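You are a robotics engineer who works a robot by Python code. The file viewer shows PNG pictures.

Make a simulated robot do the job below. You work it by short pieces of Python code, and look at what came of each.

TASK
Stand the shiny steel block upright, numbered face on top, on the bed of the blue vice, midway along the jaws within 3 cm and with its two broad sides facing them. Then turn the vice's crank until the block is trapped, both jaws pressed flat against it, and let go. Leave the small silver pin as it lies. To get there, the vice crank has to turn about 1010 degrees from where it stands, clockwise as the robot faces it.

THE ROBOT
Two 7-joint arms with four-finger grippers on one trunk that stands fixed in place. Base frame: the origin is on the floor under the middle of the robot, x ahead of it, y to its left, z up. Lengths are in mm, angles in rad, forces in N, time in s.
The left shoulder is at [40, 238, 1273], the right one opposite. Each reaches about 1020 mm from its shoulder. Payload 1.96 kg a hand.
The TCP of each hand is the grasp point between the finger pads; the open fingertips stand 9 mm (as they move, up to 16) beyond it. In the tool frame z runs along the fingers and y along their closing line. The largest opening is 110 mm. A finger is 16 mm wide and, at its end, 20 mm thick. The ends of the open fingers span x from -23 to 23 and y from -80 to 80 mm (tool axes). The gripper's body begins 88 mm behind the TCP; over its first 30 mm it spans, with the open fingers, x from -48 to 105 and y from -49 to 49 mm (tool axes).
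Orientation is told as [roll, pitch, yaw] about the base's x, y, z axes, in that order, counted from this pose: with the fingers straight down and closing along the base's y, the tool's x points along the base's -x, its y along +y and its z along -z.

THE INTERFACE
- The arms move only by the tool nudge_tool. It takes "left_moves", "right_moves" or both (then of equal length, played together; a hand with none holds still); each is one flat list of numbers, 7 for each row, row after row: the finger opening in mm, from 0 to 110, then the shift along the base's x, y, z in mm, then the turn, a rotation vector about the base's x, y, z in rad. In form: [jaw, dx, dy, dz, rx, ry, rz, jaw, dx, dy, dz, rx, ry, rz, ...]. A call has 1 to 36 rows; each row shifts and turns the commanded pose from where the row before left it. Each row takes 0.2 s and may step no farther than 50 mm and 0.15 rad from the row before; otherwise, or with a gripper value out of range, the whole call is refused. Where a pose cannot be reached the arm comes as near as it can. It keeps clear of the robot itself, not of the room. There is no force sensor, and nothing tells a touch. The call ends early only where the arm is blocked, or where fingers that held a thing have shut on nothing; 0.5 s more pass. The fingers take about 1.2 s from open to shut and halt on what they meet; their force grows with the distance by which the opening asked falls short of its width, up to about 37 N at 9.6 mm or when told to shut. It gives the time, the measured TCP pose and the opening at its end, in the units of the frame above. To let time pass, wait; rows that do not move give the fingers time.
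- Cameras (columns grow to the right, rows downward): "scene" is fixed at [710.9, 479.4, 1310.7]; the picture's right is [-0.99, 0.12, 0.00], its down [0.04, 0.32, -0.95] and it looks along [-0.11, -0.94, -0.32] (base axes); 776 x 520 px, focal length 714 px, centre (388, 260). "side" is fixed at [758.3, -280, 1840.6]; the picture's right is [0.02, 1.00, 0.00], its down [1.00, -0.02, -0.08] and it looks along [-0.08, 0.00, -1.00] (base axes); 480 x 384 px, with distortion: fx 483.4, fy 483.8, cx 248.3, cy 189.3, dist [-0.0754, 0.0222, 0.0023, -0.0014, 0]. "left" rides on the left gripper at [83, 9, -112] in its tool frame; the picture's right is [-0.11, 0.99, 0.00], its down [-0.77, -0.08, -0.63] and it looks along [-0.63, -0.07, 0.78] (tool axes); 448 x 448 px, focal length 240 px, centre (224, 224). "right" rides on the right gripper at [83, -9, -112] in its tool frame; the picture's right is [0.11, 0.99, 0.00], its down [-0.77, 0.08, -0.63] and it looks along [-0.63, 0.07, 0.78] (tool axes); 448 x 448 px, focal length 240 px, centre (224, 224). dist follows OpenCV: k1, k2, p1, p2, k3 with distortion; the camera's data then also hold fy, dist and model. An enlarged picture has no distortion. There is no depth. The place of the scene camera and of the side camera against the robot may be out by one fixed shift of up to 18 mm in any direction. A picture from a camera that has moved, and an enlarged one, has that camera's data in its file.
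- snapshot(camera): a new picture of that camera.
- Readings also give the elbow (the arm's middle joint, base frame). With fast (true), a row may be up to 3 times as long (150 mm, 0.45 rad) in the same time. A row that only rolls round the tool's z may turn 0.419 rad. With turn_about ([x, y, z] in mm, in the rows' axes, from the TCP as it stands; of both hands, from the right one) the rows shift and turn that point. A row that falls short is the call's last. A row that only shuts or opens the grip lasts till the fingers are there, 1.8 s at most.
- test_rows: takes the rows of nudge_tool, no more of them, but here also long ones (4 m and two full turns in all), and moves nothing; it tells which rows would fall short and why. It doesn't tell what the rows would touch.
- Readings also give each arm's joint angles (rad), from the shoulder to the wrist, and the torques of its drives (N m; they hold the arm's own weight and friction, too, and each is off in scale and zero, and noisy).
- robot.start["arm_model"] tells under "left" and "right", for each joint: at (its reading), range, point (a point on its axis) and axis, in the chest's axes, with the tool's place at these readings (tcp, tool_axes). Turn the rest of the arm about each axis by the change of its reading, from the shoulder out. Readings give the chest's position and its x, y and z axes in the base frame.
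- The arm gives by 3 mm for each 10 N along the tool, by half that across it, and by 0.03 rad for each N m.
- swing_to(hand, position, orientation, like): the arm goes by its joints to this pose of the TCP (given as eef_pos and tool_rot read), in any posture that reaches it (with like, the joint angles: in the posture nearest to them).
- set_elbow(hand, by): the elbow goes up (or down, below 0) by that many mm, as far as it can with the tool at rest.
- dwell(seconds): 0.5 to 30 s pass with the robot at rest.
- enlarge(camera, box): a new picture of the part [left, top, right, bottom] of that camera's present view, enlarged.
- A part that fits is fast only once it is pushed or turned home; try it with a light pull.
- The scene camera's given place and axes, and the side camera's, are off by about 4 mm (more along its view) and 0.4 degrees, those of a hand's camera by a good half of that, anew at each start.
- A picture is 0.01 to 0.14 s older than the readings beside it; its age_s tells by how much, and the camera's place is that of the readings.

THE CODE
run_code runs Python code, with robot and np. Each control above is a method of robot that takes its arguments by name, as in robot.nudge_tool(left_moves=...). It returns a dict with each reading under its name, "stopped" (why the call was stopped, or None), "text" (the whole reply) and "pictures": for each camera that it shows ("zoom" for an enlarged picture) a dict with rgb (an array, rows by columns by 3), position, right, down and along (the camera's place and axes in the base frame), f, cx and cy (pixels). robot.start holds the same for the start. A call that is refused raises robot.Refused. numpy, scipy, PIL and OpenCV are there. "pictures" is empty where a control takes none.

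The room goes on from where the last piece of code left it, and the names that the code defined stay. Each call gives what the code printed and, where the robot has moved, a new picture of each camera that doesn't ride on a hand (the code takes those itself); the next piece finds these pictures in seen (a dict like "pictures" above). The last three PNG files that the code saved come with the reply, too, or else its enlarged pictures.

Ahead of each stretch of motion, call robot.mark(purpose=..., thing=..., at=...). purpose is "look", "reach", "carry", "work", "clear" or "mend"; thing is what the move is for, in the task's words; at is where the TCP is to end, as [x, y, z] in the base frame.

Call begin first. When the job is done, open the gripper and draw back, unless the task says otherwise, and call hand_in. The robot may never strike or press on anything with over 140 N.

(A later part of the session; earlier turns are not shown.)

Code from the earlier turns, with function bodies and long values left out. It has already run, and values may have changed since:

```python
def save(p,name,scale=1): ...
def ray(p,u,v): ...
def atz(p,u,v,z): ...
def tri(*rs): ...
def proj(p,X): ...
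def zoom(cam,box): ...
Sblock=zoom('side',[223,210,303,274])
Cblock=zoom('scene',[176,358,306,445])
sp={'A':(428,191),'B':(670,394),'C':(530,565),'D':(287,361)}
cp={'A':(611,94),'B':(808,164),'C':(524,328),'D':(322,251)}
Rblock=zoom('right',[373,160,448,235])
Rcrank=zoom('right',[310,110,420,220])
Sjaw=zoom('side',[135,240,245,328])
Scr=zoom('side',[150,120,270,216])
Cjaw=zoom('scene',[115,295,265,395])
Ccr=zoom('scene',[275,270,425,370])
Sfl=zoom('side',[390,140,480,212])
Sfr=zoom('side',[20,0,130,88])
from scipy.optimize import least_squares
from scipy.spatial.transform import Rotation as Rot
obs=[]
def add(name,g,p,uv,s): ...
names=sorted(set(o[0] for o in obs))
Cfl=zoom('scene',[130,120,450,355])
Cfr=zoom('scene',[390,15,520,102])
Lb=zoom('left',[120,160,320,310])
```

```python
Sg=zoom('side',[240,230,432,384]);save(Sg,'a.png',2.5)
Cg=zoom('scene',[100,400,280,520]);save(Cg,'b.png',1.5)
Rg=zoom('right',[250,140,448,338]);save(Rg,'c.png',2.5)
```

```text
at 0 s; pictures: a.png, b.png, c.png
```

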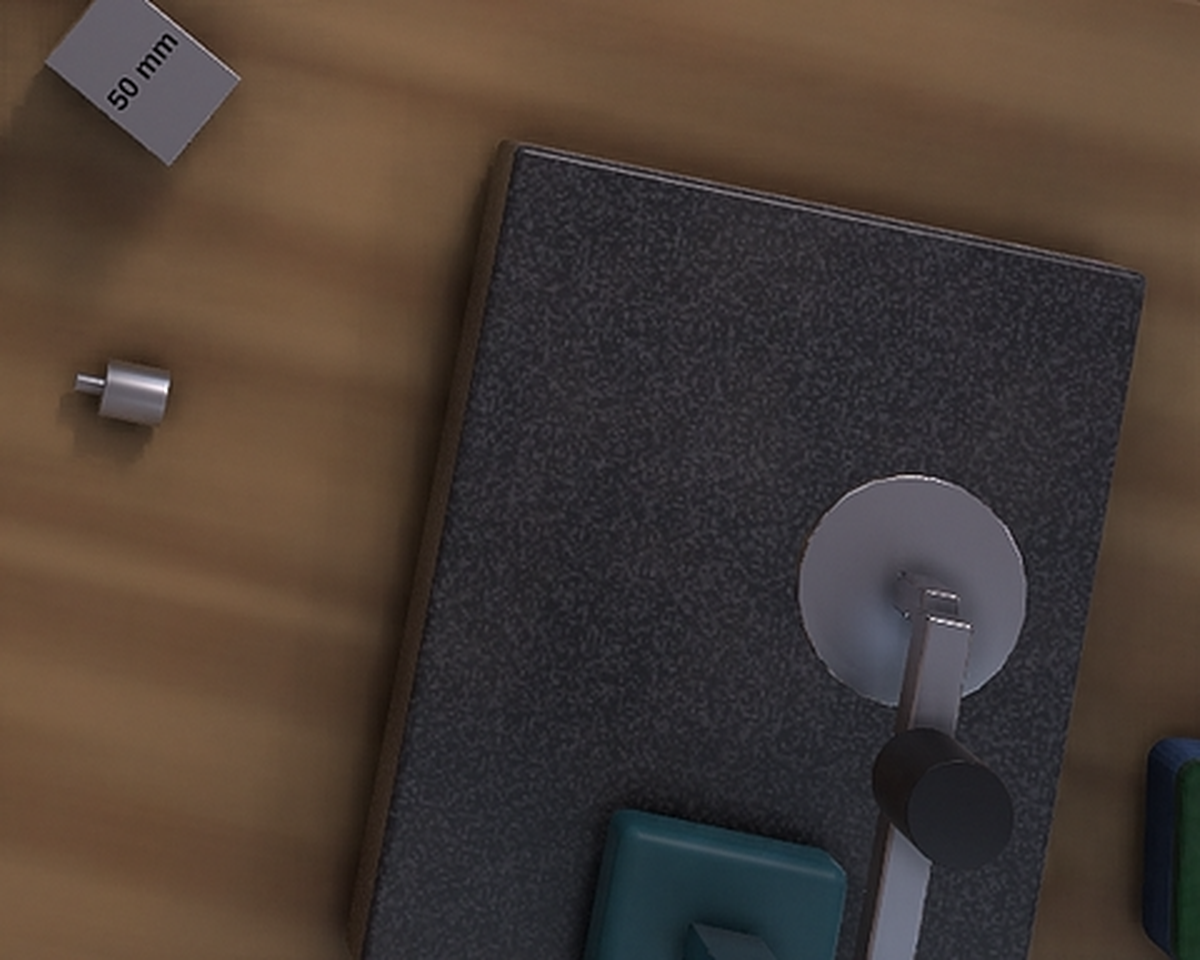

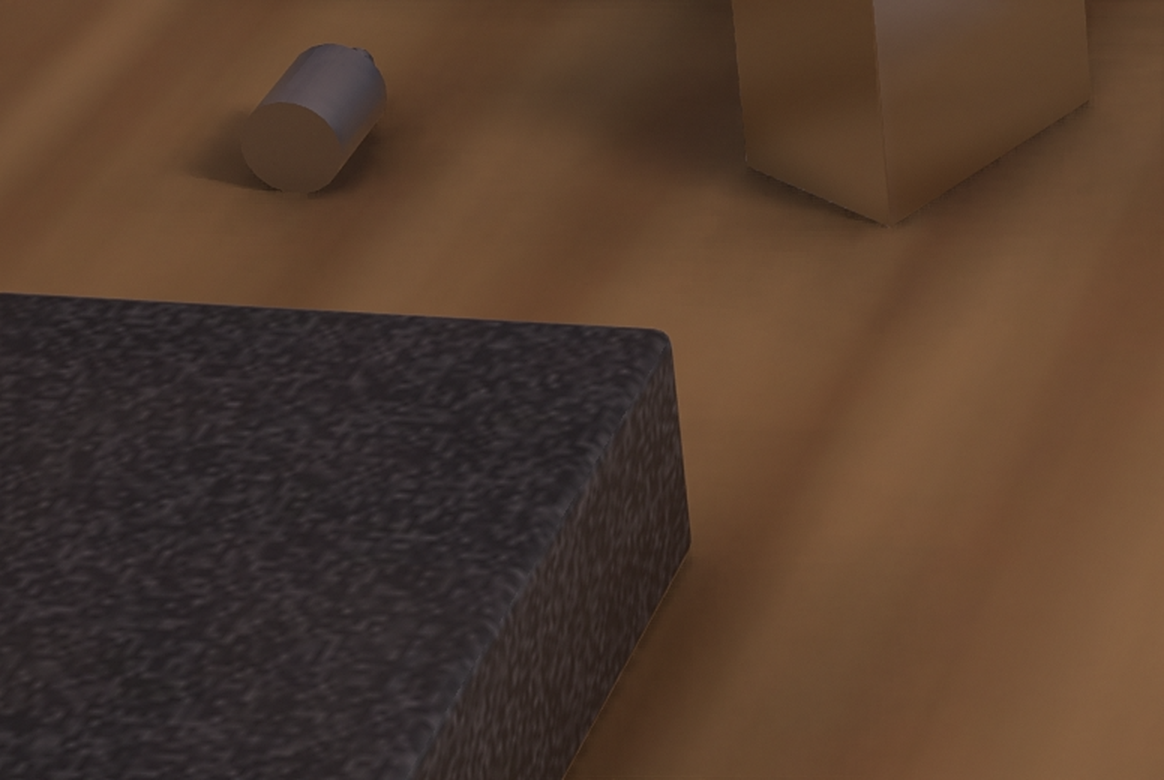

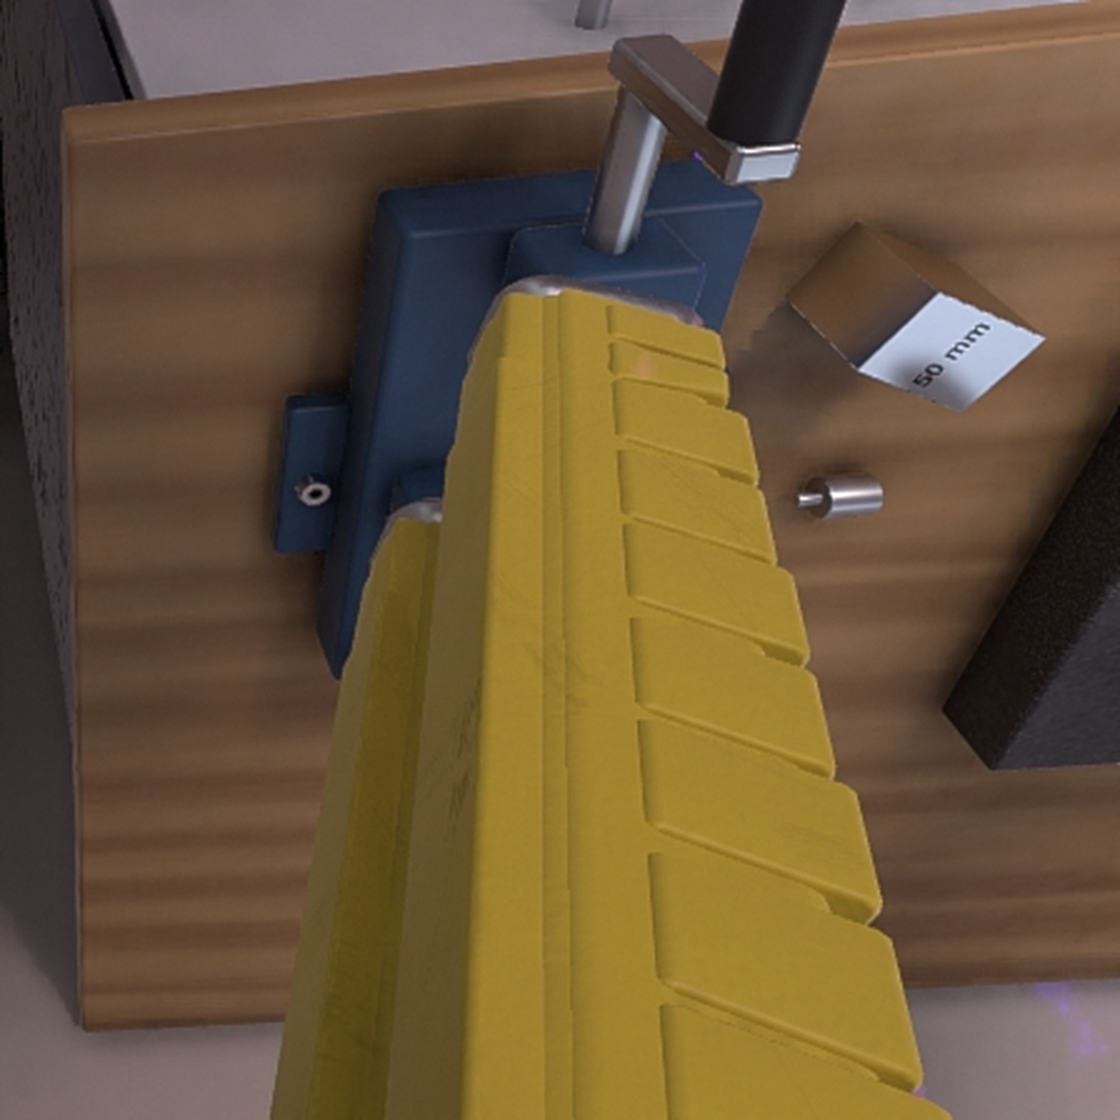

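```python
add('g1','side',Sg,(519,147),2.5);add('g1','scene',Cg,(665,334),1.5);add('g1','left',Lb,(237,352),2)
add('g2','side',Sg,(1142,277),2.5);add('g2','left',Lb,(732,209),2)
add('g3','left',Lb,(453,714),2);add('g3','right',Rg,(994,767),2.5)
add('bolt2','side',Sjaw,(196,159),2.5);add('bolt2','right',Rg,(316,492),2.5)
add('pintip','side',Sg,(77,381),2.5);add('pintip','right',Rblock,(212,815),2)
add('pinend','side',Sg,(164,396),2.5);add('pinend','scene',Cg,(289,148),1.5)
add('bB0','scene',Cblock,(553,685),1.5);add('bC0','scene',Cblock,(353,599),1.5);add('bD0','right',Rblock,(188,389),2)
add('fixL0','scene',Cjaw,(389,470),1.5);add('movL0','scene',Cjaw,(668,484),1.5)
groups=['side','scene','left','right']
def corr(p,g,P):
    c=P[g];M=np.array([p['right'],p['down'],p['along']]).T
    u,s,vt=np.linalg.svd(M);M=u@vt
    pos=np.array(p['position'])+M@c[:3]+(P['shift'] if g in('side','scene') else 0)
    M2=M@Rot.from_rotvec(c[3:]).as_matrix()
    q=dict(p);q.update(position=pos,right=M2[:,0],down=M2[:,1],along=M2[:,2]);return q
extra=[]
def BA(verbose=True):
    names=sorted(set(o[0] for o in obs))
    x0=[]
    for n in names:
        rs=[ray(o[2],o[3],o[4]) for o in obs if o[0]==n]
        if len(rs)>1: x0+=list(tri(*rs)[0])
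        else: o,d=rs[0];x0+=list(o+d*(890-o[2])/d[2])
    x0=np.r_[np.zeros(27),x0]
    def un(x):
        P={g:x[6*i:6*i+6] for i,g in enumerate(groups)};P['shift']=x[24:27]
        return P,{n:x[27+3*i:30+3*i] for i,n in enumerate(names)}
    def res(x):
        P,X=un(x);r=[]
        for n,g,p,u,v in obs:
            q=corr(p,g,P);dist=np.linalg.norm(X[n]-q['position'])
            sg=0.3 if (n[0]=='b' or n[0]=='f') else 0.7
            r+=list((proj(q,X[n])-[u+.5,v+.5])/p['f']*dist/sg)
        for g in groups:
            k=1 if g in('side','scene') else .55
            r+=list(P[g][:3]/(np.array([2.3,2.3,4])*k))+list(P[g][3:]/(0.004*k))
        r+=list(P['shift']/8)
        for a in ['bA','bB','bC','bD','fixL','movL']: r+=list((X[a]-X[a+'0'])[:2]/0.2)
        for a in 'BCD': r+=[(X['b'+a][2]-X['bA'][2])/.1,(X['b'+a+'0'][2]-X['bA0'][2])/.1]
        r+=[(X['g1'][2]-X['g2'][2])/.5,(X['g1'][2]-X['g3'][2])/.5,(X['bolt'][2]-X['bolt2'][2])/.1,(X['fixL'][2]-X['fixR'][2])/.2]
        for f in extra: r+=list(f(P,X))
        return np.array(r)
    s=least_squares(res,x0,x_scale='jac')
    P,X=un(s.x)
    cov=np.linalg.pinv(s.jac.T@s.jac);sd=np.sqrt(np.diag(cov))
    if verbose:
        print('cost',2*s.cost,len(s.fun)-len(x0));print(P)
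        for i,n in enumerate(names):print(n,X[n].round(1),sd[27+3*i:30+3*i].round(1))
    return P,X
P,X=BA()
R0=np.diag([-1.,1,-1])
def Rof(rpy): return Rot.from_euler('xyz',rpy).as_matrix()@R0
def rpyof(R): return Rot.from_matrix(R@R0.T).as_euler('xyz')
def Ryt(yaw,tilt): return Rof([0,-np.radians(tilt),np.radians(yaw)])
def rows_from(p,R,poses):
    out=[]
    for j,q,Q in poses:
        out+= [float(j)]+list(map(float,q-p))+list(map(float,Rot.from_matrix(Q@R.T).as_rotvec()));p,R=q,Q
    return out
cur_p=np.array(robot.start['right_eef_pos'],float);cur_R=Rof(robot.start['right_tool_rot'])
for t in [0,10,15,20,25]:
    ps=[(80,np.array([788,-248,1000.]),Ryt(-41,t)),(80,np.array([788,-248,915.]),Ryt(-41,t)),(80,np.array([788,-248,1000.]),Ryt(-41,t)),(80,np.array([858,-402,1000.]),Ryt(-12.5,t)),(80,np.array([858,-402,947.]),Ryt(-12.5,t))]
    print(t,robot.test_rows(right_moves=rows_from(cur_p,cur_R,ps))['text'])
```

```text
cost 24.266046622049398 48
{'side': array([ 0.636,  0.657,  1.008, -0.   ,  0.002, -0.001]), 'scene': array([ 0.795, -0.728,  1.082, -0.001,  0.005,  0.002]), 'left': array([ 0.373,  0.67 ,  0.818, -0.   ,  0.   ,  0.   ]), 'right': array([-0.237, -0.698, -0.663,  0.001, -0.002, -0.004]), 'shift': array([-2.582,  1.787,  2.329])}
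armtop [ 637.4 -349.1  997.2] [1.5 1.3 1.9]
bA [ 755.  -255.7  929.8] [1.6 1.3 2. ]
bA0 [ 755.  -255.6  880.4] [1.6 1.3 2.1]
bB [ 787.4 -218.4  929.8] [1.6 1.3 2. ]
bB0 [ 787.4 -218.4  880.4] [1.6 1.3 2.1]
bC [ 813.6 -240.8  929.8] [1.7 1.3 2. ]
bC0 [ 813.6 -240.9  880.4] [1.7 1.3 2.1]
bD [ 781.2 -278.5  929.8] [1.6 1.3 2. ]
bD0 [ 781.2 -278.4  880.4] [1.6 1.3 2.1]
bolt [ 838.6 -320.2  897.7] [1.7 1.3 2.1]
bolt2 [ 805.6 -462.4  897.7] [1.7 1.4 2.1]
fixL [ 883.9 -354.9  941.2] [1.8 1.4 2.1]
fixL0 [ 884.  -354.9  915.6] [1.8 1.4 2.1]
fixR [ 862.2 -451.4  941.2] [1.8 1.5 2.1]
g1 [ 811.3 -131.1  918.4] [1.7 1.4 2.1]
g2 [855.4  60.8 918.4] [1.8 1.5 2.2]
g3 [1060.6 -187.4  918.5] [2.5 1.5 2.1]
hend [ 578.1 -335.9  987.3] [1.4 1.3 2. ]
movL [ 838.8 -344.   941.6] [1.8 1.5 2.2]
movL0 [ 838.8 -344.   915.6] [1.8 1.5 2.2]
pinend [ 889.8 -242.6  888.5] [1.9 1.4 2.3]
pintip [ 884.  -270.6  888.4] [1.9 1.4 2.3]
0 right hand would fall short: row 4, 5 (row 4: the arm is stretched; short by 87.0 mm and 0.244 rad; no clear posture reaches the last pose from here; it does with the tool turned by [-0.122, -0.506, 0.0] rad about the base axes)
10 right hand would fall short: row 4, 5 (row 4: the arm is stretched; short by 15.0 mm and 0.035 rad; no clear posture reaches the last pose from here; it does with the tool turned by [-0.122, -0.506, 0.0] rad about the base axes)
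15 every row is in reach
20 every row is in reach
25 every row is in reach
at 0 s; pictures: scene, side
```

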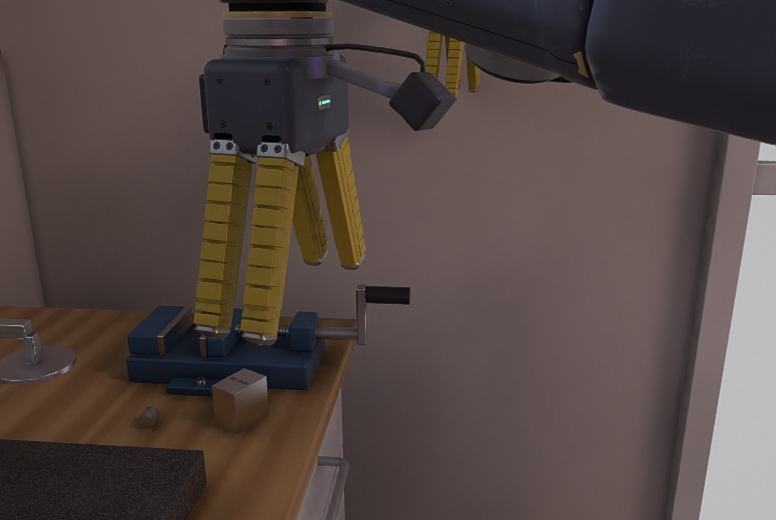

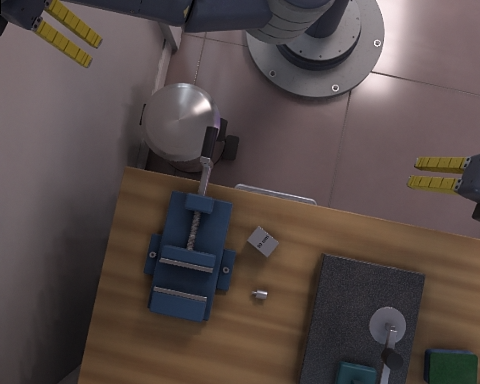

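```python
def vice(P,X):
    jd=X['fixL']-X['fixR'];jd2=X['bolt']-X['bolt2']
    mid=(X['fixL']+X['fixR'])/2
    print('yaws',np.degrees(np.arctan2(-jd[0],jd[1])),np.degrees(np.arctan2(-jd2[0],jd2[1])),np.degrees(np.arctan2(*(mid-X['hend'])[[1,0]])))
    return mid
mid=vice(P,X)
vy=np.radians(-12.9);ax=np.array([np.cos(vy),np.sin(vy),0]);lat=np.array([-np.sin(vy),np.cos(vy),0]);up=np.array([0,0,1.])
def onplane(p,u,v,pt,n):
    o,d=ray(p,u,v);return o+d*((pt-o)@n)/(d@n)
q=corr(Ccr,'scene',P)
for n,uv in dict(shaftarm=(637,501),shaftnut=(322,489),screw=(60,477),hend=(1048,203),hbase=(708,193)).items():
    x=onplane(q,uv[0]/1.5,uv[1]/1.5,mid,lat);print(n,x,(x-mid)@ax)
q=corr(Scr,'side',P)
for n,(uv,z) in dict(sh1=((571,500),935),sh2=((523,740),935),h1=((626,80),987),h2=((565,372),987)).items():
    x=atz(q,uv[0]/2.5,uv[1]/2.5,z);print(n,x,(x-mid)@ax,(x-mid)@lat)
am=robot.start['arm_model']['right'];chest=np.array(robot.start['chest position'])
def FK(qj):
    R=np.eye(3);t=np.zeros(3);pts=[];axs=[]
    for i in range(7):
        p=np.array(am['point'][i]);a=np.array(am['axis'][i]);a=a/np.linalg.norm(a)
        pts.append(R@p+t+chest);axs.append(R@a)
        Ri=Rot.from_rotvec(a*(qj[i]-am['at'][i])).as_matrix()
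        t=R@(p-Ri@p)+t;R=R@Ri
    return R@np.array(am['tcp'])+t+chest,R@np.array(am['tool_axes']).T,np.array(pts),np.array(axs)
def Jac(qj):
    p,R,pts,axs=FK(qj);return np.vstack([np.cross(axs,p-pts).T/1000,axs.T])
rng_=np.array(am['range'])
def IK(qj,p,R):
    qj=np.array(qj,float)
    for _ in range(300):
        pp,RR,_,_=FK(qj);e=np.r_[(p-pp)/1000,Rot.from_matrix(R@RR.T).as_rotvec()]
        if np.linalg.norm(e)<2e-4:break
        e=e*min(1,0.03/np.linalg.norm(e));J=Jac(qj)
        qj=np.clip(qj+J.T@np.linalg.solve(J@J.T+1e-5*np.eye(6),e),rng_[:,0],rng_[:,1])
    return qj,np.linalg.norm(e)
t=20
ps=[(80,np.array([775,-240,990.]),Ryt(-41,t)),(80,np.array([784,-248,917.]),Ryt(-41,t)),(80,np.array([784,-248,1000.]),Ryt(-41,t)),(80,np.array([851,-398,1000.]),Ryt(-12.9,t)),(80,np.array([851,-398,952.]),Ryt(-12.9,t)),(80,np.array([820,-392,1040.]),Ryt(-12.9,t))]
h=X['hend']+ax*25
for tt in [90,75,60]:
    p2=ps+[(50,h-ax*40+up*60,Ryt(-12.9,(tt+20)/2+20)),(50,h-ax*60,Ryt(-12.9,tt)),(50,h,Ryt(-12.9,tt))]+[(50,h-up*52+52*(np.cos(a)*up-np.sin(a)*lat),Ryt(-12.9,tt)) for a in np.radians(np.arange(45,1081,45))]
    print(tt,robot.test_rows(right_moves=rows_from(cur_p,cur_R,p2))['text'])
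    qj=robot.start['right_joint angles']
    if tt==90:
      for j,p,R in p2[:17]:
        qj,e=IK(qj,p,R);print(p.round(),qj.round(2),round(e,4),FK(qj)[2][3].round())
```

```text
yaws -12.666193861494222 -13.050578412536279 -12.838275651512268
shaftarm [ 644.003 -350.684  932.51 ] -235.01095050640376
shaftnut [ 695.189 -362.407  932.277] -182.49978425686245
screw [ 738.186 -372.255  932.449] -138.38946092262574
hend [ 578.568 -335.697  987.691] -302.1403640546121
hbase [ 631.987 -347.932  987.263] -247.33826419159504
sh1 [ 647.179 -350.989  935.   ] -231.84672117421775 0.411877230287137
sh2 [ 692.556 -360.778  935.   ] -185.43028421404483 0.9996716807959758
h1 [ 577.653 -335.67   987.   ] -303.0380647126972 -0.17733944389867504
h2 [ 630.36  -347.483  987.   ] -249.02429994687597 0.07415868715240329
90 right hand would fall short: row 10, 11, 12, 13, 14, 15, 18, 19, 20, 21, 22, 26, 27, 28, 29, 30, 31 (row 10: joint 5, 7 at its end (1 is at the shoulder); short by 41.0 mm and 0.017 rad; another posture of the arm reaches the last pose)
[ 775. -240.  990.] [ 0.94 -0.07 -0.02  1.23  1.91  2.45  2.85] 0.0 [ 415. -207. 1037.]
[ 784. -248.  917.] [ 0.88 -0.14  0.14  1.13  1.99  2.12  3.  ] 0.0002 [ 399. -181. 1019.]
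[ 784. -248. 1000.] [ 0.97 -0.12  0.09  1.2   1.85  2.39  2.81] 0.0 [ 421. -188. 1051.]
[ 851. -398. 1000.] [1.15 0.1  0.28 0.8  2.31 1.93 2.46] 0.0001 [ 454. -293. 1123.]
[ 851. -398.  952.] [1.11 0.09 0.32 0.75 2.35 1.8  2.51] 0.0 [ 448. -290. 1105.]
[ 820. -392. 1040.] [1.1  0.12 0.19 1.03 2.22 2.22 2.31] 0.0001 [ 445. -297. 1101.]
[ 563. -333. 1047.] [ 0.19 -0.19  0.31  2.41  2.7   1.46  2.48] 0.0 [ 152. -163.  850.]
[ 544. -328.  987.] [-0.12 -0.06  0.17  2.27  2.86  0.66  3.  ] 0.0236 [  21. -218.  830.]
[ 602. -342.  987.] [ 0.01 -0.03  0.18  2.13  2.86  0.66  3.  ] 0.03 [  79. -232.  830.]
[ 594. -377.  972.] [-0.02  0.05  0.21  2.1   2.86  0.61  3.  ] 0.03 [  63. -269.  830.]
[ 591. -392.  935.] [-0.06  0.07  0.22  2.02  2.86  0.48  3.  ] 0.03 [  46. -278.  830.]
[ 594. -377.  899.] [-0.07  0.03  0.22  1.94  2.86  0.35  3.  ] 0.03 [  41. -257.  829.]
[ 602. -342.  883.] [-0.06 -0.06  0.2   1.89  2.86  0.3   3.  ] 0.03 [  47. -219.  829.]
[ 611. -306.  899.] [-0.03 -0.14  0.18  1.92  2.86  0.33  3.  ] 0.03 [  57. -183.  832.]
[ 614. -291.  935.] [-0.01 -0.17  0.16  2.    2.86  0.45  3.  ] 0.0124 [  69. -169.  835.]
[ 611. -306.  972.] [ 0.02 -0.13  0.16  2.09  2.86  0.59  2.98] 0.0 [  80. -186.  834.]
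[ 602. -342.  987.] [ 0.01 -0.03  0.18  2.13  2.86  0.66  3.  ] 0.03 [  79. -232.  830.]
75 every row is in reach
60 every row is in reach
at 0 s; pictures: scene, side
```

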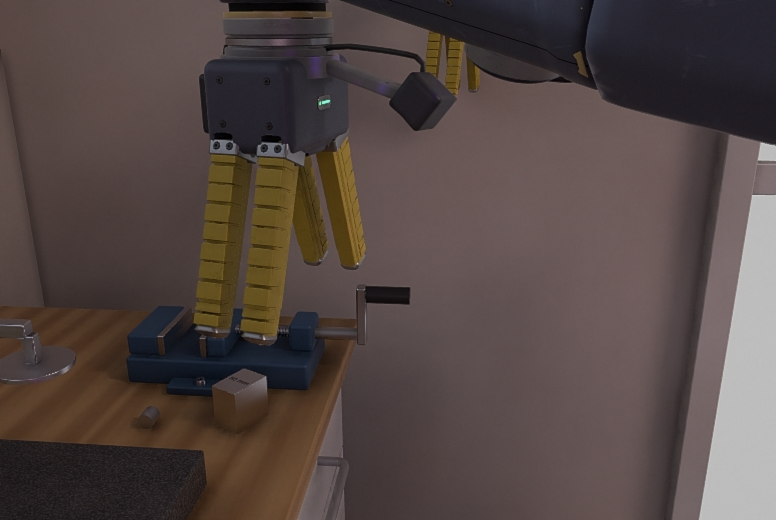

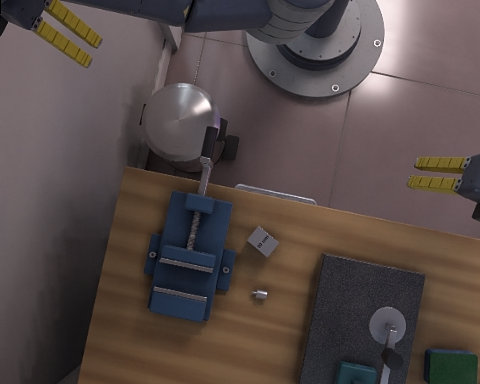

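```python
pr=robot.start['pictures']['right']
for uv in [(1003,300),(985,150),(966,10)]:
    x=atz(pr,uv[0]/1.5-448,uv[1]/1.5,0);print('wall',x,(x-mid)@ax,(x-mid)@lat)
for uv in [(68,142),(85,1030),(1100,45)]:
    x=atz(Rg,uv[0]/2.5,uv[1]/2.5,880);print('table',x,(x-mid)@ax,(x-mid)@lat)
def Rcr(tt,roll): return Ryt(-12.9,tt)@Rot.from_rotvec([0,0,np.radians(roll)]).as_matrix()
for tt in [90,85,80]:
  for roll in [-90,-45,0,45,90]:
    p2=ps+[(50,h-ax*40+up*60,Rcr((tt+20)/2+20,roll*.7)),(50,h-ax*60,Rcr(tt,roll)),(50,h,Rcr(tt,roll))]+[(50,h-up*55+55*(np.cos(a)*up-np.sin(a)*lat),Rcr(tt,roll)) for a in np.radians(np.arange(45,1081,45))]
    print(tt,roll,robot.test_rows(right_moves=rows_from(cur_p,cur_R,p2))['text'])
lp=np.array(robot.start['left_eef_pos']);lR=Rof(robot.start['left_tool_rot'])
for roll in [-90,-45,0,45,90]:
    tt=90
    p2=[(50,h-ax*80+up*60+lat*100,Rcr(70,roll*.7)),(50,h-ax*60,Rcr(tt,roll)),(50,h,Rcr(tt,roll))]+[(50,h-up*55+55*(np.cos(a)*up-np.sin(a)*lat),Rcr(tt,roll)) for a in np.radians(np.arange(45,1081,45))]
    print('left',roll,robot.test_rows(left_moves=rows_from(lp,lR,p2))['text'])
```

```text
wall [1226.157 -838.55     0.   ] 441.3666358205388 -345.58671392905285
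wall [ 642.157 -689.631    0.   ] -161.1400324153298 -330.80454551510957
wall [ 301.307 -608.91     0.   ] -511.4084140027757 -328.21563676857505
table [ 630.834 -521.199  880.   ] -209.780154849952 -169.15093723492916
table [1231.303 -657.785  880.   ] 406.02634340465346 -168.23513301257626
table [ 712.913 -183.696  880.   ] -205.1206027172348 178.15741740282715
90 -90 every row is in reach
90 -45 every row is in reach
90 0 right hand would fall short: row 10, 11, 12, 13, 14, 15, 18, 19, 20, 21, 22, 23, 26, 27, 28, 29, 30, 31 (row 10: joint 5, 7 at its end (1 is at the shoulder); short by 43.0 mm and 0.017 rad; another posture of the arm reaches the last pose)
90 45 right hand would fall short: row 7, 8, 9, 10, 11, 12, 13, 14, 15, 16, 17, 18, 19, 20, 21, 22, 23, 24, 25, 26, 27, 28, 29, 30, 31, 32, 33 (row 7: the arm would meet the robot's body; short by 9.0 mm and 0.035 rad; another posture of the arm reaches the last pose)
90 90 right hand would fall short: row 7, 8, 9, 12, 13, 14, 15, 16, 17, 20, 21, 22, 23, 24, 25, 28, 29, 30, 31, 32, 33 (row 7: the arm would meet the robot's body; short by 31.0 mm and 0.157 rad; another posture of the arm reaches the last pose)
85 -90 every row is in reach
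85 -45 every row is in reach
85 0 right hand would fall short: row 10, 11, 12, 13, 18, 19, 20, 21, 26, 27, 28, 29 (row 10: joint 5, 7 at its end (1 is at the shoulder); short by 18.0 mm and 0.017 rad; another posture of the arm reaches the last pose)
85 45 right hand would fall short: row 7, 8, 9, 10, 11, 12, 13, 14, 15, 16, 17, 18, 19, 20, 21, 22, 23, 24, 25, 26, 27, 28, 29, 30, 31, 32, 33 (row 7: the arm would meet the robot's body; short by 4.0 mm and 0.017 rad; another posture of the arm reaches the last pose)
85 90 right hand would fall short: row 7, 8, 9, 13, 14, 15, 16, 17, 21, 22, 23, 24, 25, 29, 30, 31, 32, 33 (row 7: the arm would meet the robot's body; short by 32.0 mm and 0.175 rad; another posture of the arm reaches the last pose)
80 -90 every row is in reach
80 -45 every row is in reach
80 0 right hand would fall short: row 11, 12, 13, 19, 20, 21, 27, 28, 29 (row 11: joint 5, 7 at its end (1 is at the shoulder); short by 33.0 mm and 0.017 rad; another posture of the arm reaches the last pose)
80 45 right hand would fall short: row 8, 9, 10, 11, 12, 13, 14, 15, 16, 17, 18, 19, 20, 21, 22, 23, 24, 25, 26, 27, 28, 29, 30, 31, 32, 33 (row 8: the arm would meet the robot's body; short by 61.0 mm and 0.279 rad; another posture of the arm reaches the last pose)
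80 90 right hand would fall short: row 7, 8, 9, 13, 14, 15, 16, 17, 21, 22, 23, 24, 25, 29, 30, 31, 32, 33 (row 7: the arm would meet the robot's body; short by 34.0 mm and 0.175 rad; another posture of the arm reaches the last pose)
left -90 left hand would fall short: row 2, 3, 4, 5, 6, 7, 8, 9, 10, 11, 12, 13, 14, 15, 16, 17, 18, 19, 20, 21, 22, 23, 24, 25, 26, 27 (row 2: the arm would meet the robot's body; short by 54.0 mm and 0.262 rad; no clear posture reaches the last pose from here; it does with the tool turned by [-0.035, -0.175, -0.192] rad about the base axes)
left -45 left hand would fall short: row 3, 4, 5, 6, 7, 11, 12, 13, 14, 15, 19, 20, 21, 22, 23, 27 (row 3: the arm would meet the robot's body; short by 31.0 mm and 0.0 rad; no clear posture reaches the last pose from here; it does with the tool turned by [0.0, 0.0, -0.262] rad about the base axes)
left 0 left hand would fall short: row 3, 4, 5, 6, 7, 11, 12, 13, 14, 15, 19, 20, 21, 22, 23, 27 (row 3: the arm would meet the robot's body; short by 31.0 mm and 0.0 rad; no clear posture reaches the last pose from here; it does with the tool turned by [0.0, 0.0, -0.262] rad about the base axes)
left 45 left hand would fall short: row 3, 4, 5, 6, 7, 11, 12, 13, 14, 15, 19, 20, 21, 22, 23, 27 (row 3: the arm would meet the robot's body; short by 31.0 mm and 0.0 rad; no clear posture reaches the last pose from here; it does with the tool turned by [0.035, 0.175, -0.192] rad about the base axes)
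left 90 left hand would fall short: row 2, 3, 4, 5, 6, 7, 11, 12, 13, 14, 15, 19, 20, 21, 22, 23, 27 (row 2: the arm would meet the robot's body; short by 16.0 mm and 0.087 rad; no clear posture reaches the last pose from here; it does with the tool turned by [-0.035, -0.175, -0.192] rad about the base axes)
at 0 s; pictures: scene, side
```

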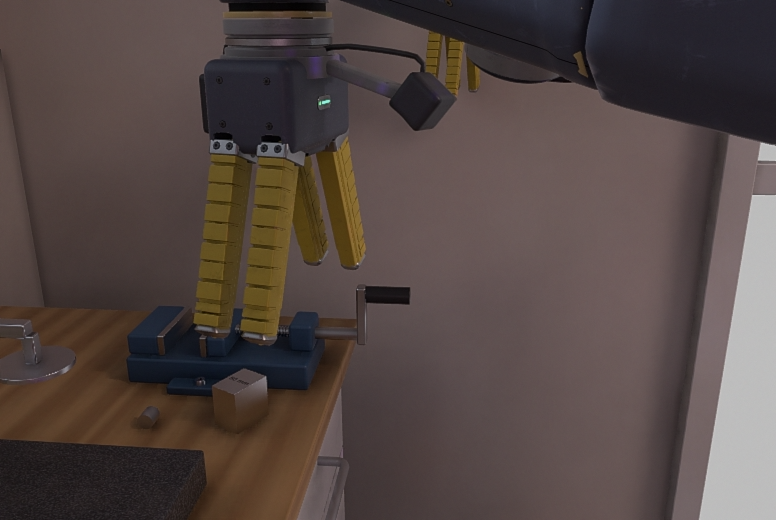

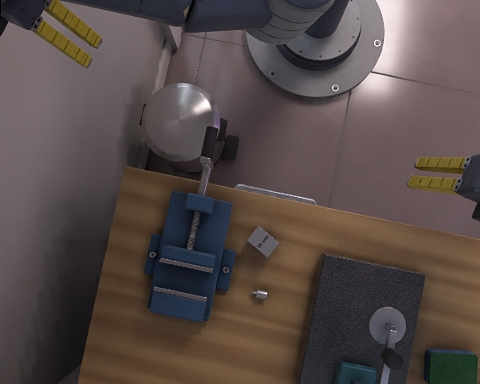

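```python
from scipy.spatial.transform import Slerp
from math import comb
def bez(ctrl,s):
    n=len(ctrl)-1;return sum(comb(n,i)*s**i*(1-s)**(n-i)*np.array(c,float) for i,c in enumerate(ctrl))
def ease(n):
    v=np.minimum(1,np.minimum(np.arange(n)+.6,n-np.arange(n)-.4)/3.);return np.cumsum(v)/v.sum()
def path(ctrl,Ra,Rb,ja,jb,n,rspan=(0,1),jspan=(0,1)):
    ss=np.linspace(0,1,400);pts=np.array([bez(ctrl,s) for s in ss]);L=np.r_[0,np.cumsum(np.linalg.norm(np.diff(pts,axis=0),axis=1))]
    sl=Slerp([0,1],Rot.from_matrix([Ra,Rb]));out=[]
    for e in ease(n):
        s=np.interp(e*L[-1],L,ss);r=np.clip((e-rspan[0])/(rspan[1]-rspan[0]),0,1);jj=np.clip((e-jspan[0])/(jspan[1]-jspan[0]),0,1)
        out.append((ja+(jb-ja)*jj,bez(ctrl,s),sl(r).as_matrix()))
    return out
def show(r):
    print('t',r['clock'],'stopped',r['stopped']);
    for k in ['eef_pos','tool_rot','gripper_width','joint angles','joint torques','elbow']:print(k,r['right_'+k])
    print('cmd',cur_p,rpyof(cur_R),'err',np.array(r['right_eef_pos'])-cur_p,Rot.from_matrix(Rof(r['right_tool_rot'])@cur_R.T).as_rotvec())
def go(poses,quiet=False):
    global cur_p,cur_R,last
    rows=rows_from(cur_p,cur_R,poses)
    tx=robot.test_rows(right_moves=rows)['text']
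    if 'every row' not in tx: raise Exception(tx)
    last=robot.nudge_tool(right_moves=rows)
    cur_p,cur_R=poses[-1][1].copy(),poses[-1][2].copy()
    if last['stopped']: print(last['text'])
    if not quiet: show(last)
    return last
bc=(X['bA']+X['bB']+X['bC']+X['bD'])/4;ld=X['bB']-X['bA']+X['bC']-X['bD'];byaw=np.degrees(np.arctan2(-ld[0],ld[1]));print(bc,byaw)
Rg_=Ryt(byaw,20)
gp=bc-up*13
hov=gp-Rg_[:,2]*65
robot.mark(purpose='reach',thing='shiny steel block',at=[float(v) for v in gp])
r=go(path([cur_p,hov-Rg_[:,2]*130,hov],cur_R,Rg_,110,74,15,rspan=(0,.9)))
print(r['pictures'].keys())
H1=robot.snapshot(camera='right')['pictures']['right'];save(H1,'a.png',2)
```

```text
[ 784.286 -248.349  929.782] -40.92827985894322
t 3.5 stopped None
eef_pos [769.2, -231.8, 978.7]
tool_rot [-0.001, -0.346, -0.718]
gripper_width 75.2
joint angles [0.913, -0.176, 0.127, 1.251, 1.794, 2.363, 2.81]
joint torques [31.35, -2.13, -2.87, 6.99, -0.06, -0.13, -0.21]
elbow [404.5, -168.0, 1029.8]
cmd [ 767.49  -233.785  977.862] [ 0.    -0.349 -0.714] err [1.71  1.985 0.838] [ 0.001  0.003 -0.004]
dict_keys([])
at 4 s; pictures: scene, side, a.png
```

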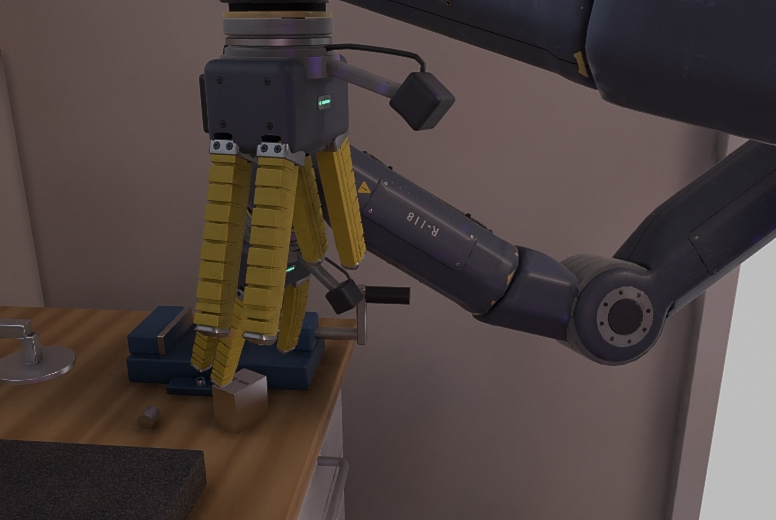

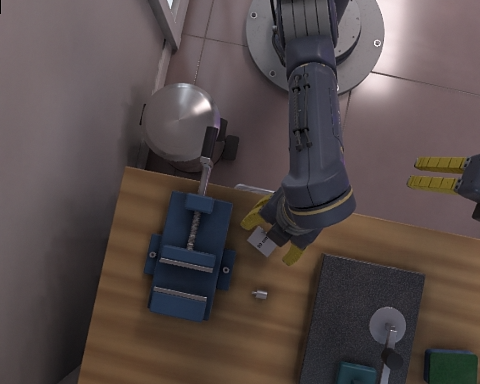

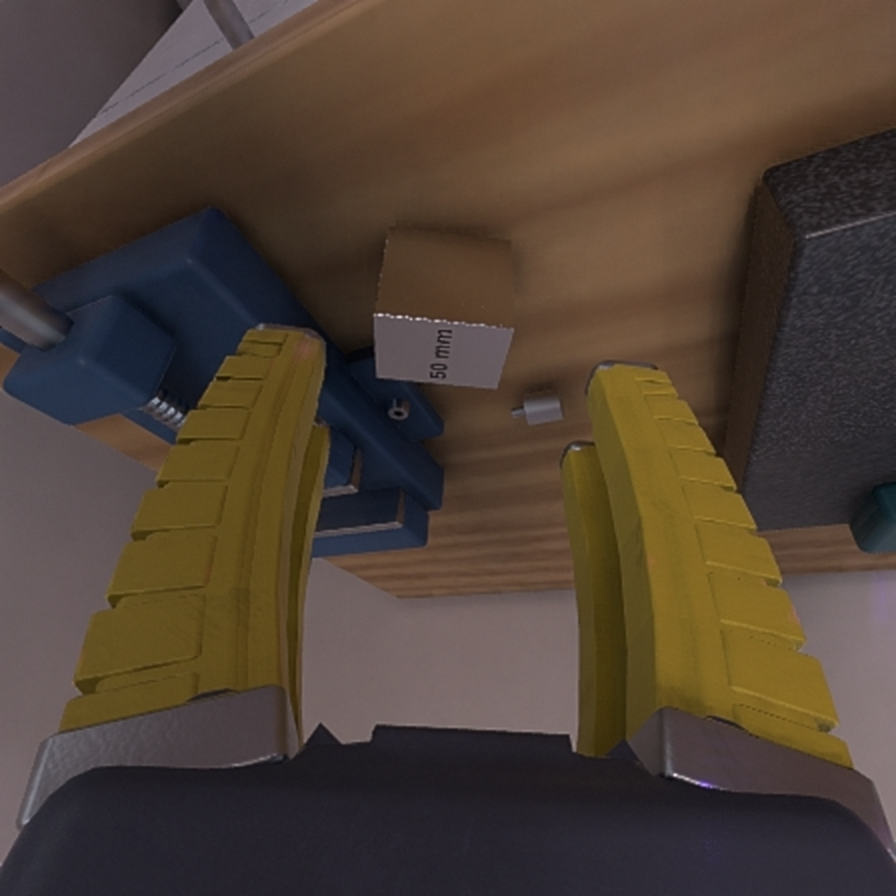

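```python
H1z=zoom('right',[150,105,310,275]);save(H1z,'a.png',2.5)
q=corr(H1z,'right',P)
for n in ['bA','bB','bC','bD','bA0','bB0','bolt','fixL','movL','pintip']:print(n,(proj(q,X[n])*2.5).round())
C1=zoom('scene',[170,280,350,440]);save(C1,'b.png',1.5)
S1=zoom('side',[225,180,335,275]);save(S1,'c.png',2)
print(robot.snapshot(camera='right')['text'])
```

```text
bA [293. 352.]
bB [753. 400.]
bC [694. 597.]
bD [300. 561.]
bA0 [341.  64.]
bB0 [740. 110.]
bolt [365. 678.]
fixL [ 359. 1038.]
movL [233. 938.]
pintip [744. 675.]
taken
at 4 s; pictures: a.png, b.png, c.png
```

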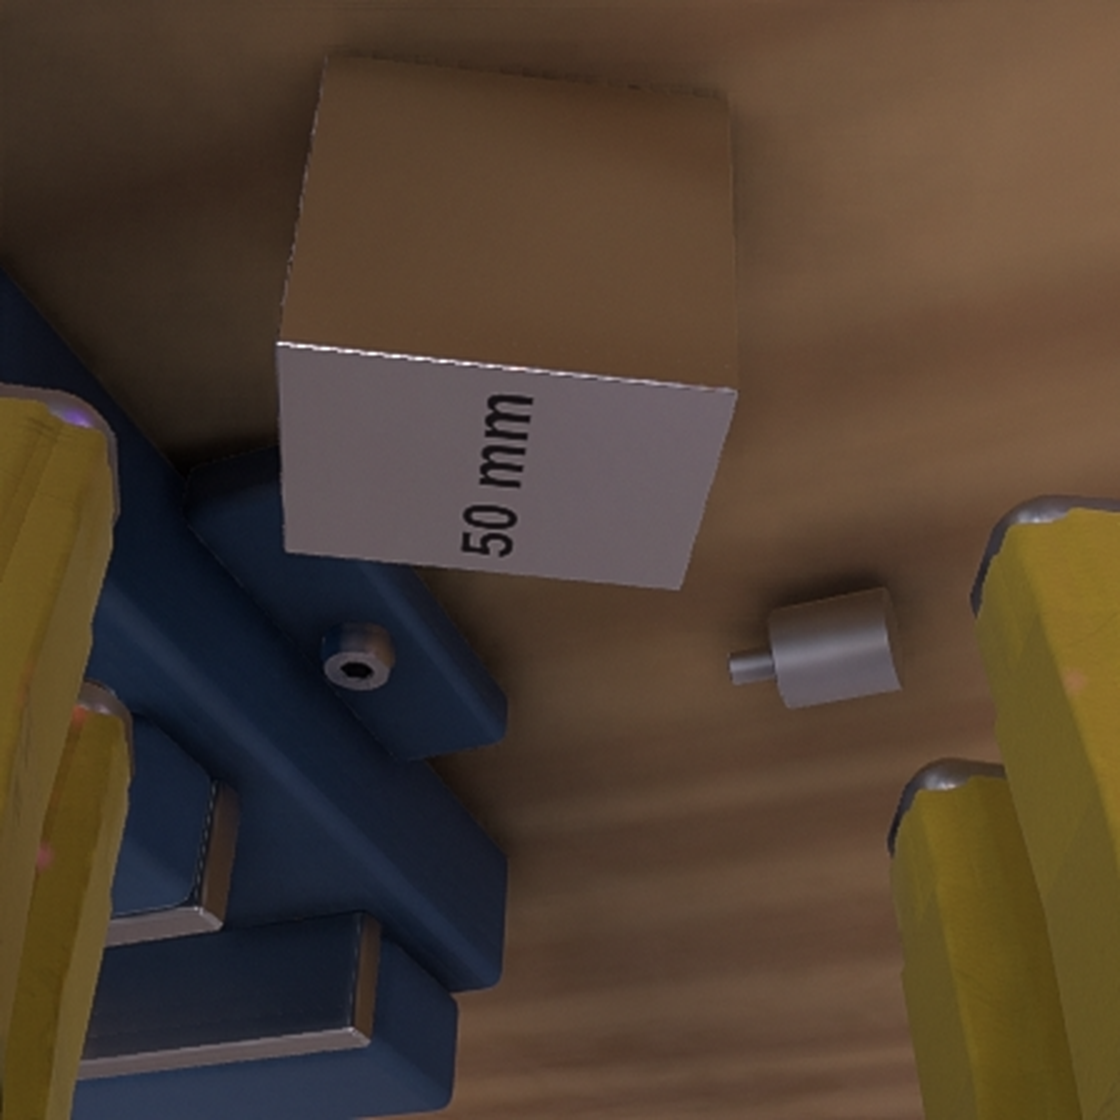

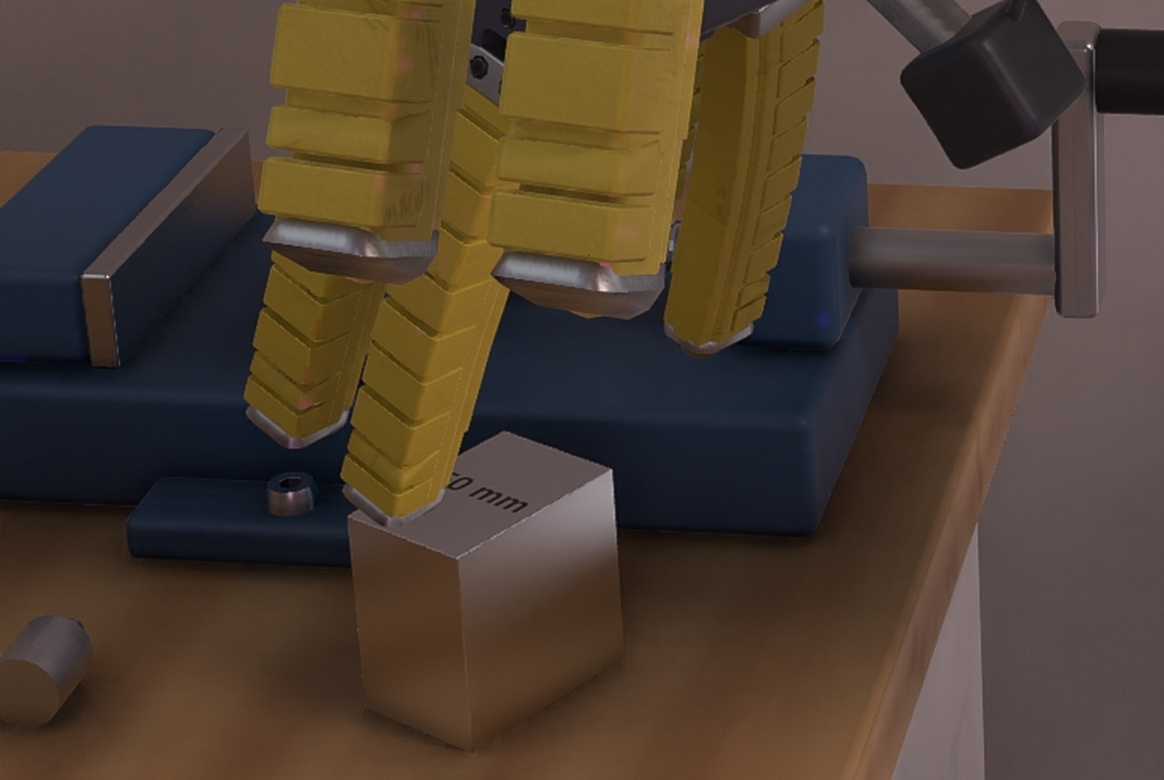

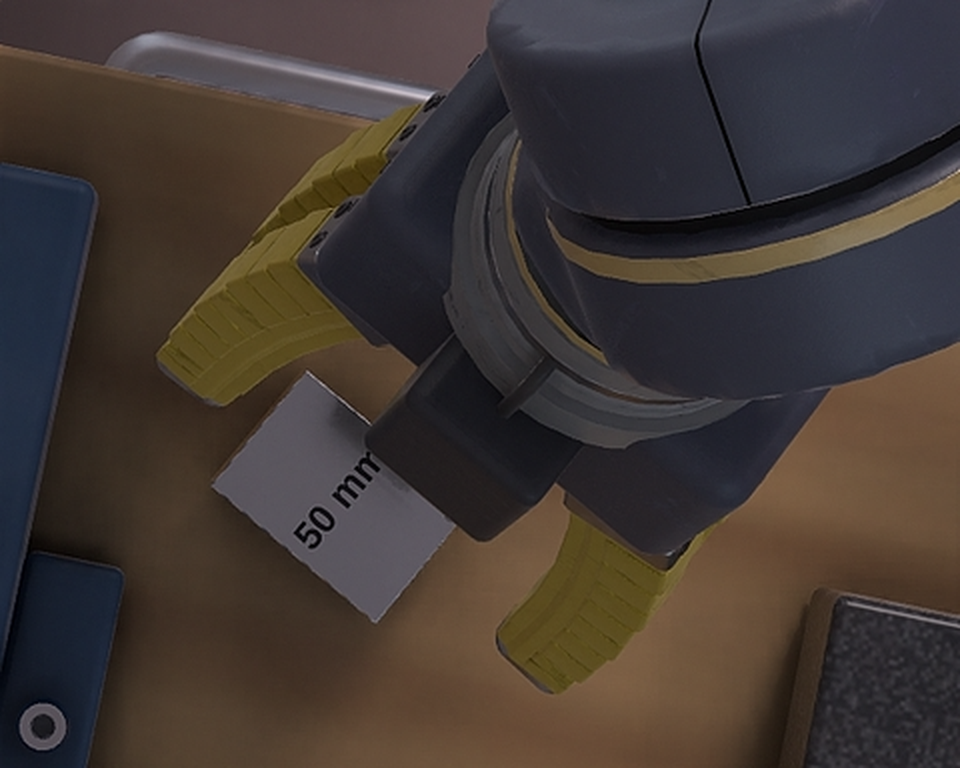

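```python
for n,uv in dict(bA=(277,343),bB=(738,391),bC=(681,589),bD=(286,552),bA0=(328,55),bB0=(729,100),bolt=(355,670),fixL=(352,1029),movL=(222,931),pintip=(731,669)).items(): add(n,'right',H1z,uv,2.5)
add('g1','right',H1,(803,237),2)
P,X=BA()
mid=vice(P,X)
mp=np.array(last['right_eef_pos']);mR=Rof(last['right_tool_rot'])
q=corr(H1z,'right',P)
# near fingers' inner tip corners lie at tool x=23 (front) and 7 (back); far ones -7, -23
for uv,xx in [((112,432),23),((118,520),7),((1000,522),23),((972,605),7),((130,715),-7),((912,780),-7),((890,845),-23)]:
    x=onplane(q,uv[0]/2.5,uv[1]/2.5,mp+mR[:,0]*xx,mR[:,0]);print(mR.T@(x-mp))
x,e=tri(ray(corr(C1,'scene',P),297/1.5,447/1.5),ray(corr(S1,'side',P),548/2,692/2));print(mR.T@(x-mp),e)
```

```text
cost 36.20692763704356 70
{'side': array([ 1.253,  0.663,  3.167, -0.   ,  0.003, -0.002]), 'scene': array([ 0.682, -1.562,  2.597, -0.002,  0.005,  0.   ]), 'left': array([-0.398,  0.363,  1.77 ,  0.001, -0.001,  0.   ]), 'right': array([ 0.904, -0.399,  0.285,  0.002, -0.003, -0.006]), 'shift': array([-2.709,  0.191,  1.335])}
armtop [ 637.5 -349.3  996.7] [1.2 1.2 1.3]
bA [ 754.4 -256.2  929.2] [1.1 1.1 1.2]
bA0 [ 754.4 -256.1  879.9] [1.1 1.1 1.2]
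bB [ 786.8 -219.   929.2] [1.1 1.1 1.2]
bB0 [ 786.7 -218.9  879.9] [1.1 1.1 1.2]
bC [ 812.9 -241.3  929.2] [1.1 1.1 1.2]
bC0 [ 812.9 -241.4  879.9] [1.1 1.2 1.2]
bD [ 780.6 -278.9  929.2] [1.1 1.1 1.2]
bD0 [ 780.7 -278.9  879.9] [1.1 1.1 1.2]
bolt [ 837.7 -320.5  897. ] [1.1 1.2 1.2]
bolt2 [ 805.3 -462.3  897. ] [1.1 1.1 1.2]
fixL [ 883.2 -354.9  940. ] [1.1 1.2 1.2]
fixL0 [ 883.2 -354.9  914.7] [1.1 1.2 1.2]
fixR [ 861.6 -451.4  940. ] [1.1 1.2 1.2]
g1 [ 810.5 -131.9  918. ] [1.2 1.2 1.3]
g2 [854.4  59.6 918. ] [1.3 1.3 1.4]
g3 [1058.8 -188.1  918. ] [1.6 1.3 1.3]
hend [ 578.2 -336.2  987. ] [1.2 1.2 1.3]
movL [ 838.1 -344.3  940.8] [1.1 1.3 1.3]
movL0 [ 838.1 -344.3  914.8] [1.1 1.3 1.4]
pinend [ 888.8 -243.   887.8] [1.2 1.3 1.4]
pintip [ 882.8 -271.2  888. ] [1.2 1.2 1.3]
yaws -12.587124529857189 -12.88458464290998 -12.821538669200093
[ 23.    -35.671   4.162]
[  7.    -38.748  17.721]
[23.    36.364  4.317]
[ 7.    41.665 17.622]
[ -7.    -36.134   6.816]
[-7.    37.753  7.803]
[-23.     41.424  17.018]
[-16.73   54.268  20.067] [4.8, 4.8]
at 4 s; pictures: none, as the robot has not moved
```

```python
bc=(X['bA']+X['bB']+X['bC']+X['bD'])/4
hb=np.array([np.cos(np.radians(byaw)),np.sin(np.radians(byaw)),0])
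gp=bc-up*11-hb*2
off=(mp-cur_p)*0.7
robot.mark(purpose='reach',thing='shiny steel block',at=[float(v) for v in gp])
r=go(path([cur_p,gp-off],cur_R,Rg_,74,74,6))
print(gp)
H2=zoom('right',[100,100,348,348]);save(H2,'a.png',2)
e=np.array(r['right_eef_pos'])-gp;print(e)
if np.linalg.norm(e)<3 and not r['stopped']:
    r=go([(0,cur_p,cur_R)])
    H3=zoom('right',[100,100,348,348]);save(H3,'b.png',2)
    C3=zoom('scene',[170,320,320,440]);save(C3,'c.png',1.5)
```

```text
t 5.2 stopped None
eef_pos [781.1, -247.9, 918.5]
tool_rot [-0.002, -0.351, -0.719]
gripper_width 75.2
joint angles [0.878, -0.159, 0.169, 1.147, 1.955, 2.117, 2.979]
joint torques [30.79, -2.35, -2.63, 7.13, -0.18, -0.2, -0.27]
elbow [397.0, -174.8, 1017.9]
cmd [ 780.949 -248.934  917.631] [ 0.    -0.349 -0.714] err [0.151 1.034 0.869] [-0.003 -0.    -0.005]
[ 782.147 -247.545  918.218]
[-1.047 -0.355  0.282]
t 6.7 stopped None
eef_pos [781.8, -246.9, 919.2]
tool_rot [-0.001, -0.351, -0.719]
gripper_width 46.1
joint angles [0.878, -0.159, 0.171, 1.148, 1.955, 2.119, 2.978]
joint torques [29.0, -1.27, -1.98, 5.18, -0.39, -0.16, 0.0]
elbow [399.2, -172.7, 1019.9]
cmd [ 780.949 -248.934  917.631] [ 0.    -0.349 -0.714] err [0.851 2.034 1.569] [-0.002 -0.001 -0.005]
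at 7 s; pictures: scene, side, a.png, b.png, c.png
```

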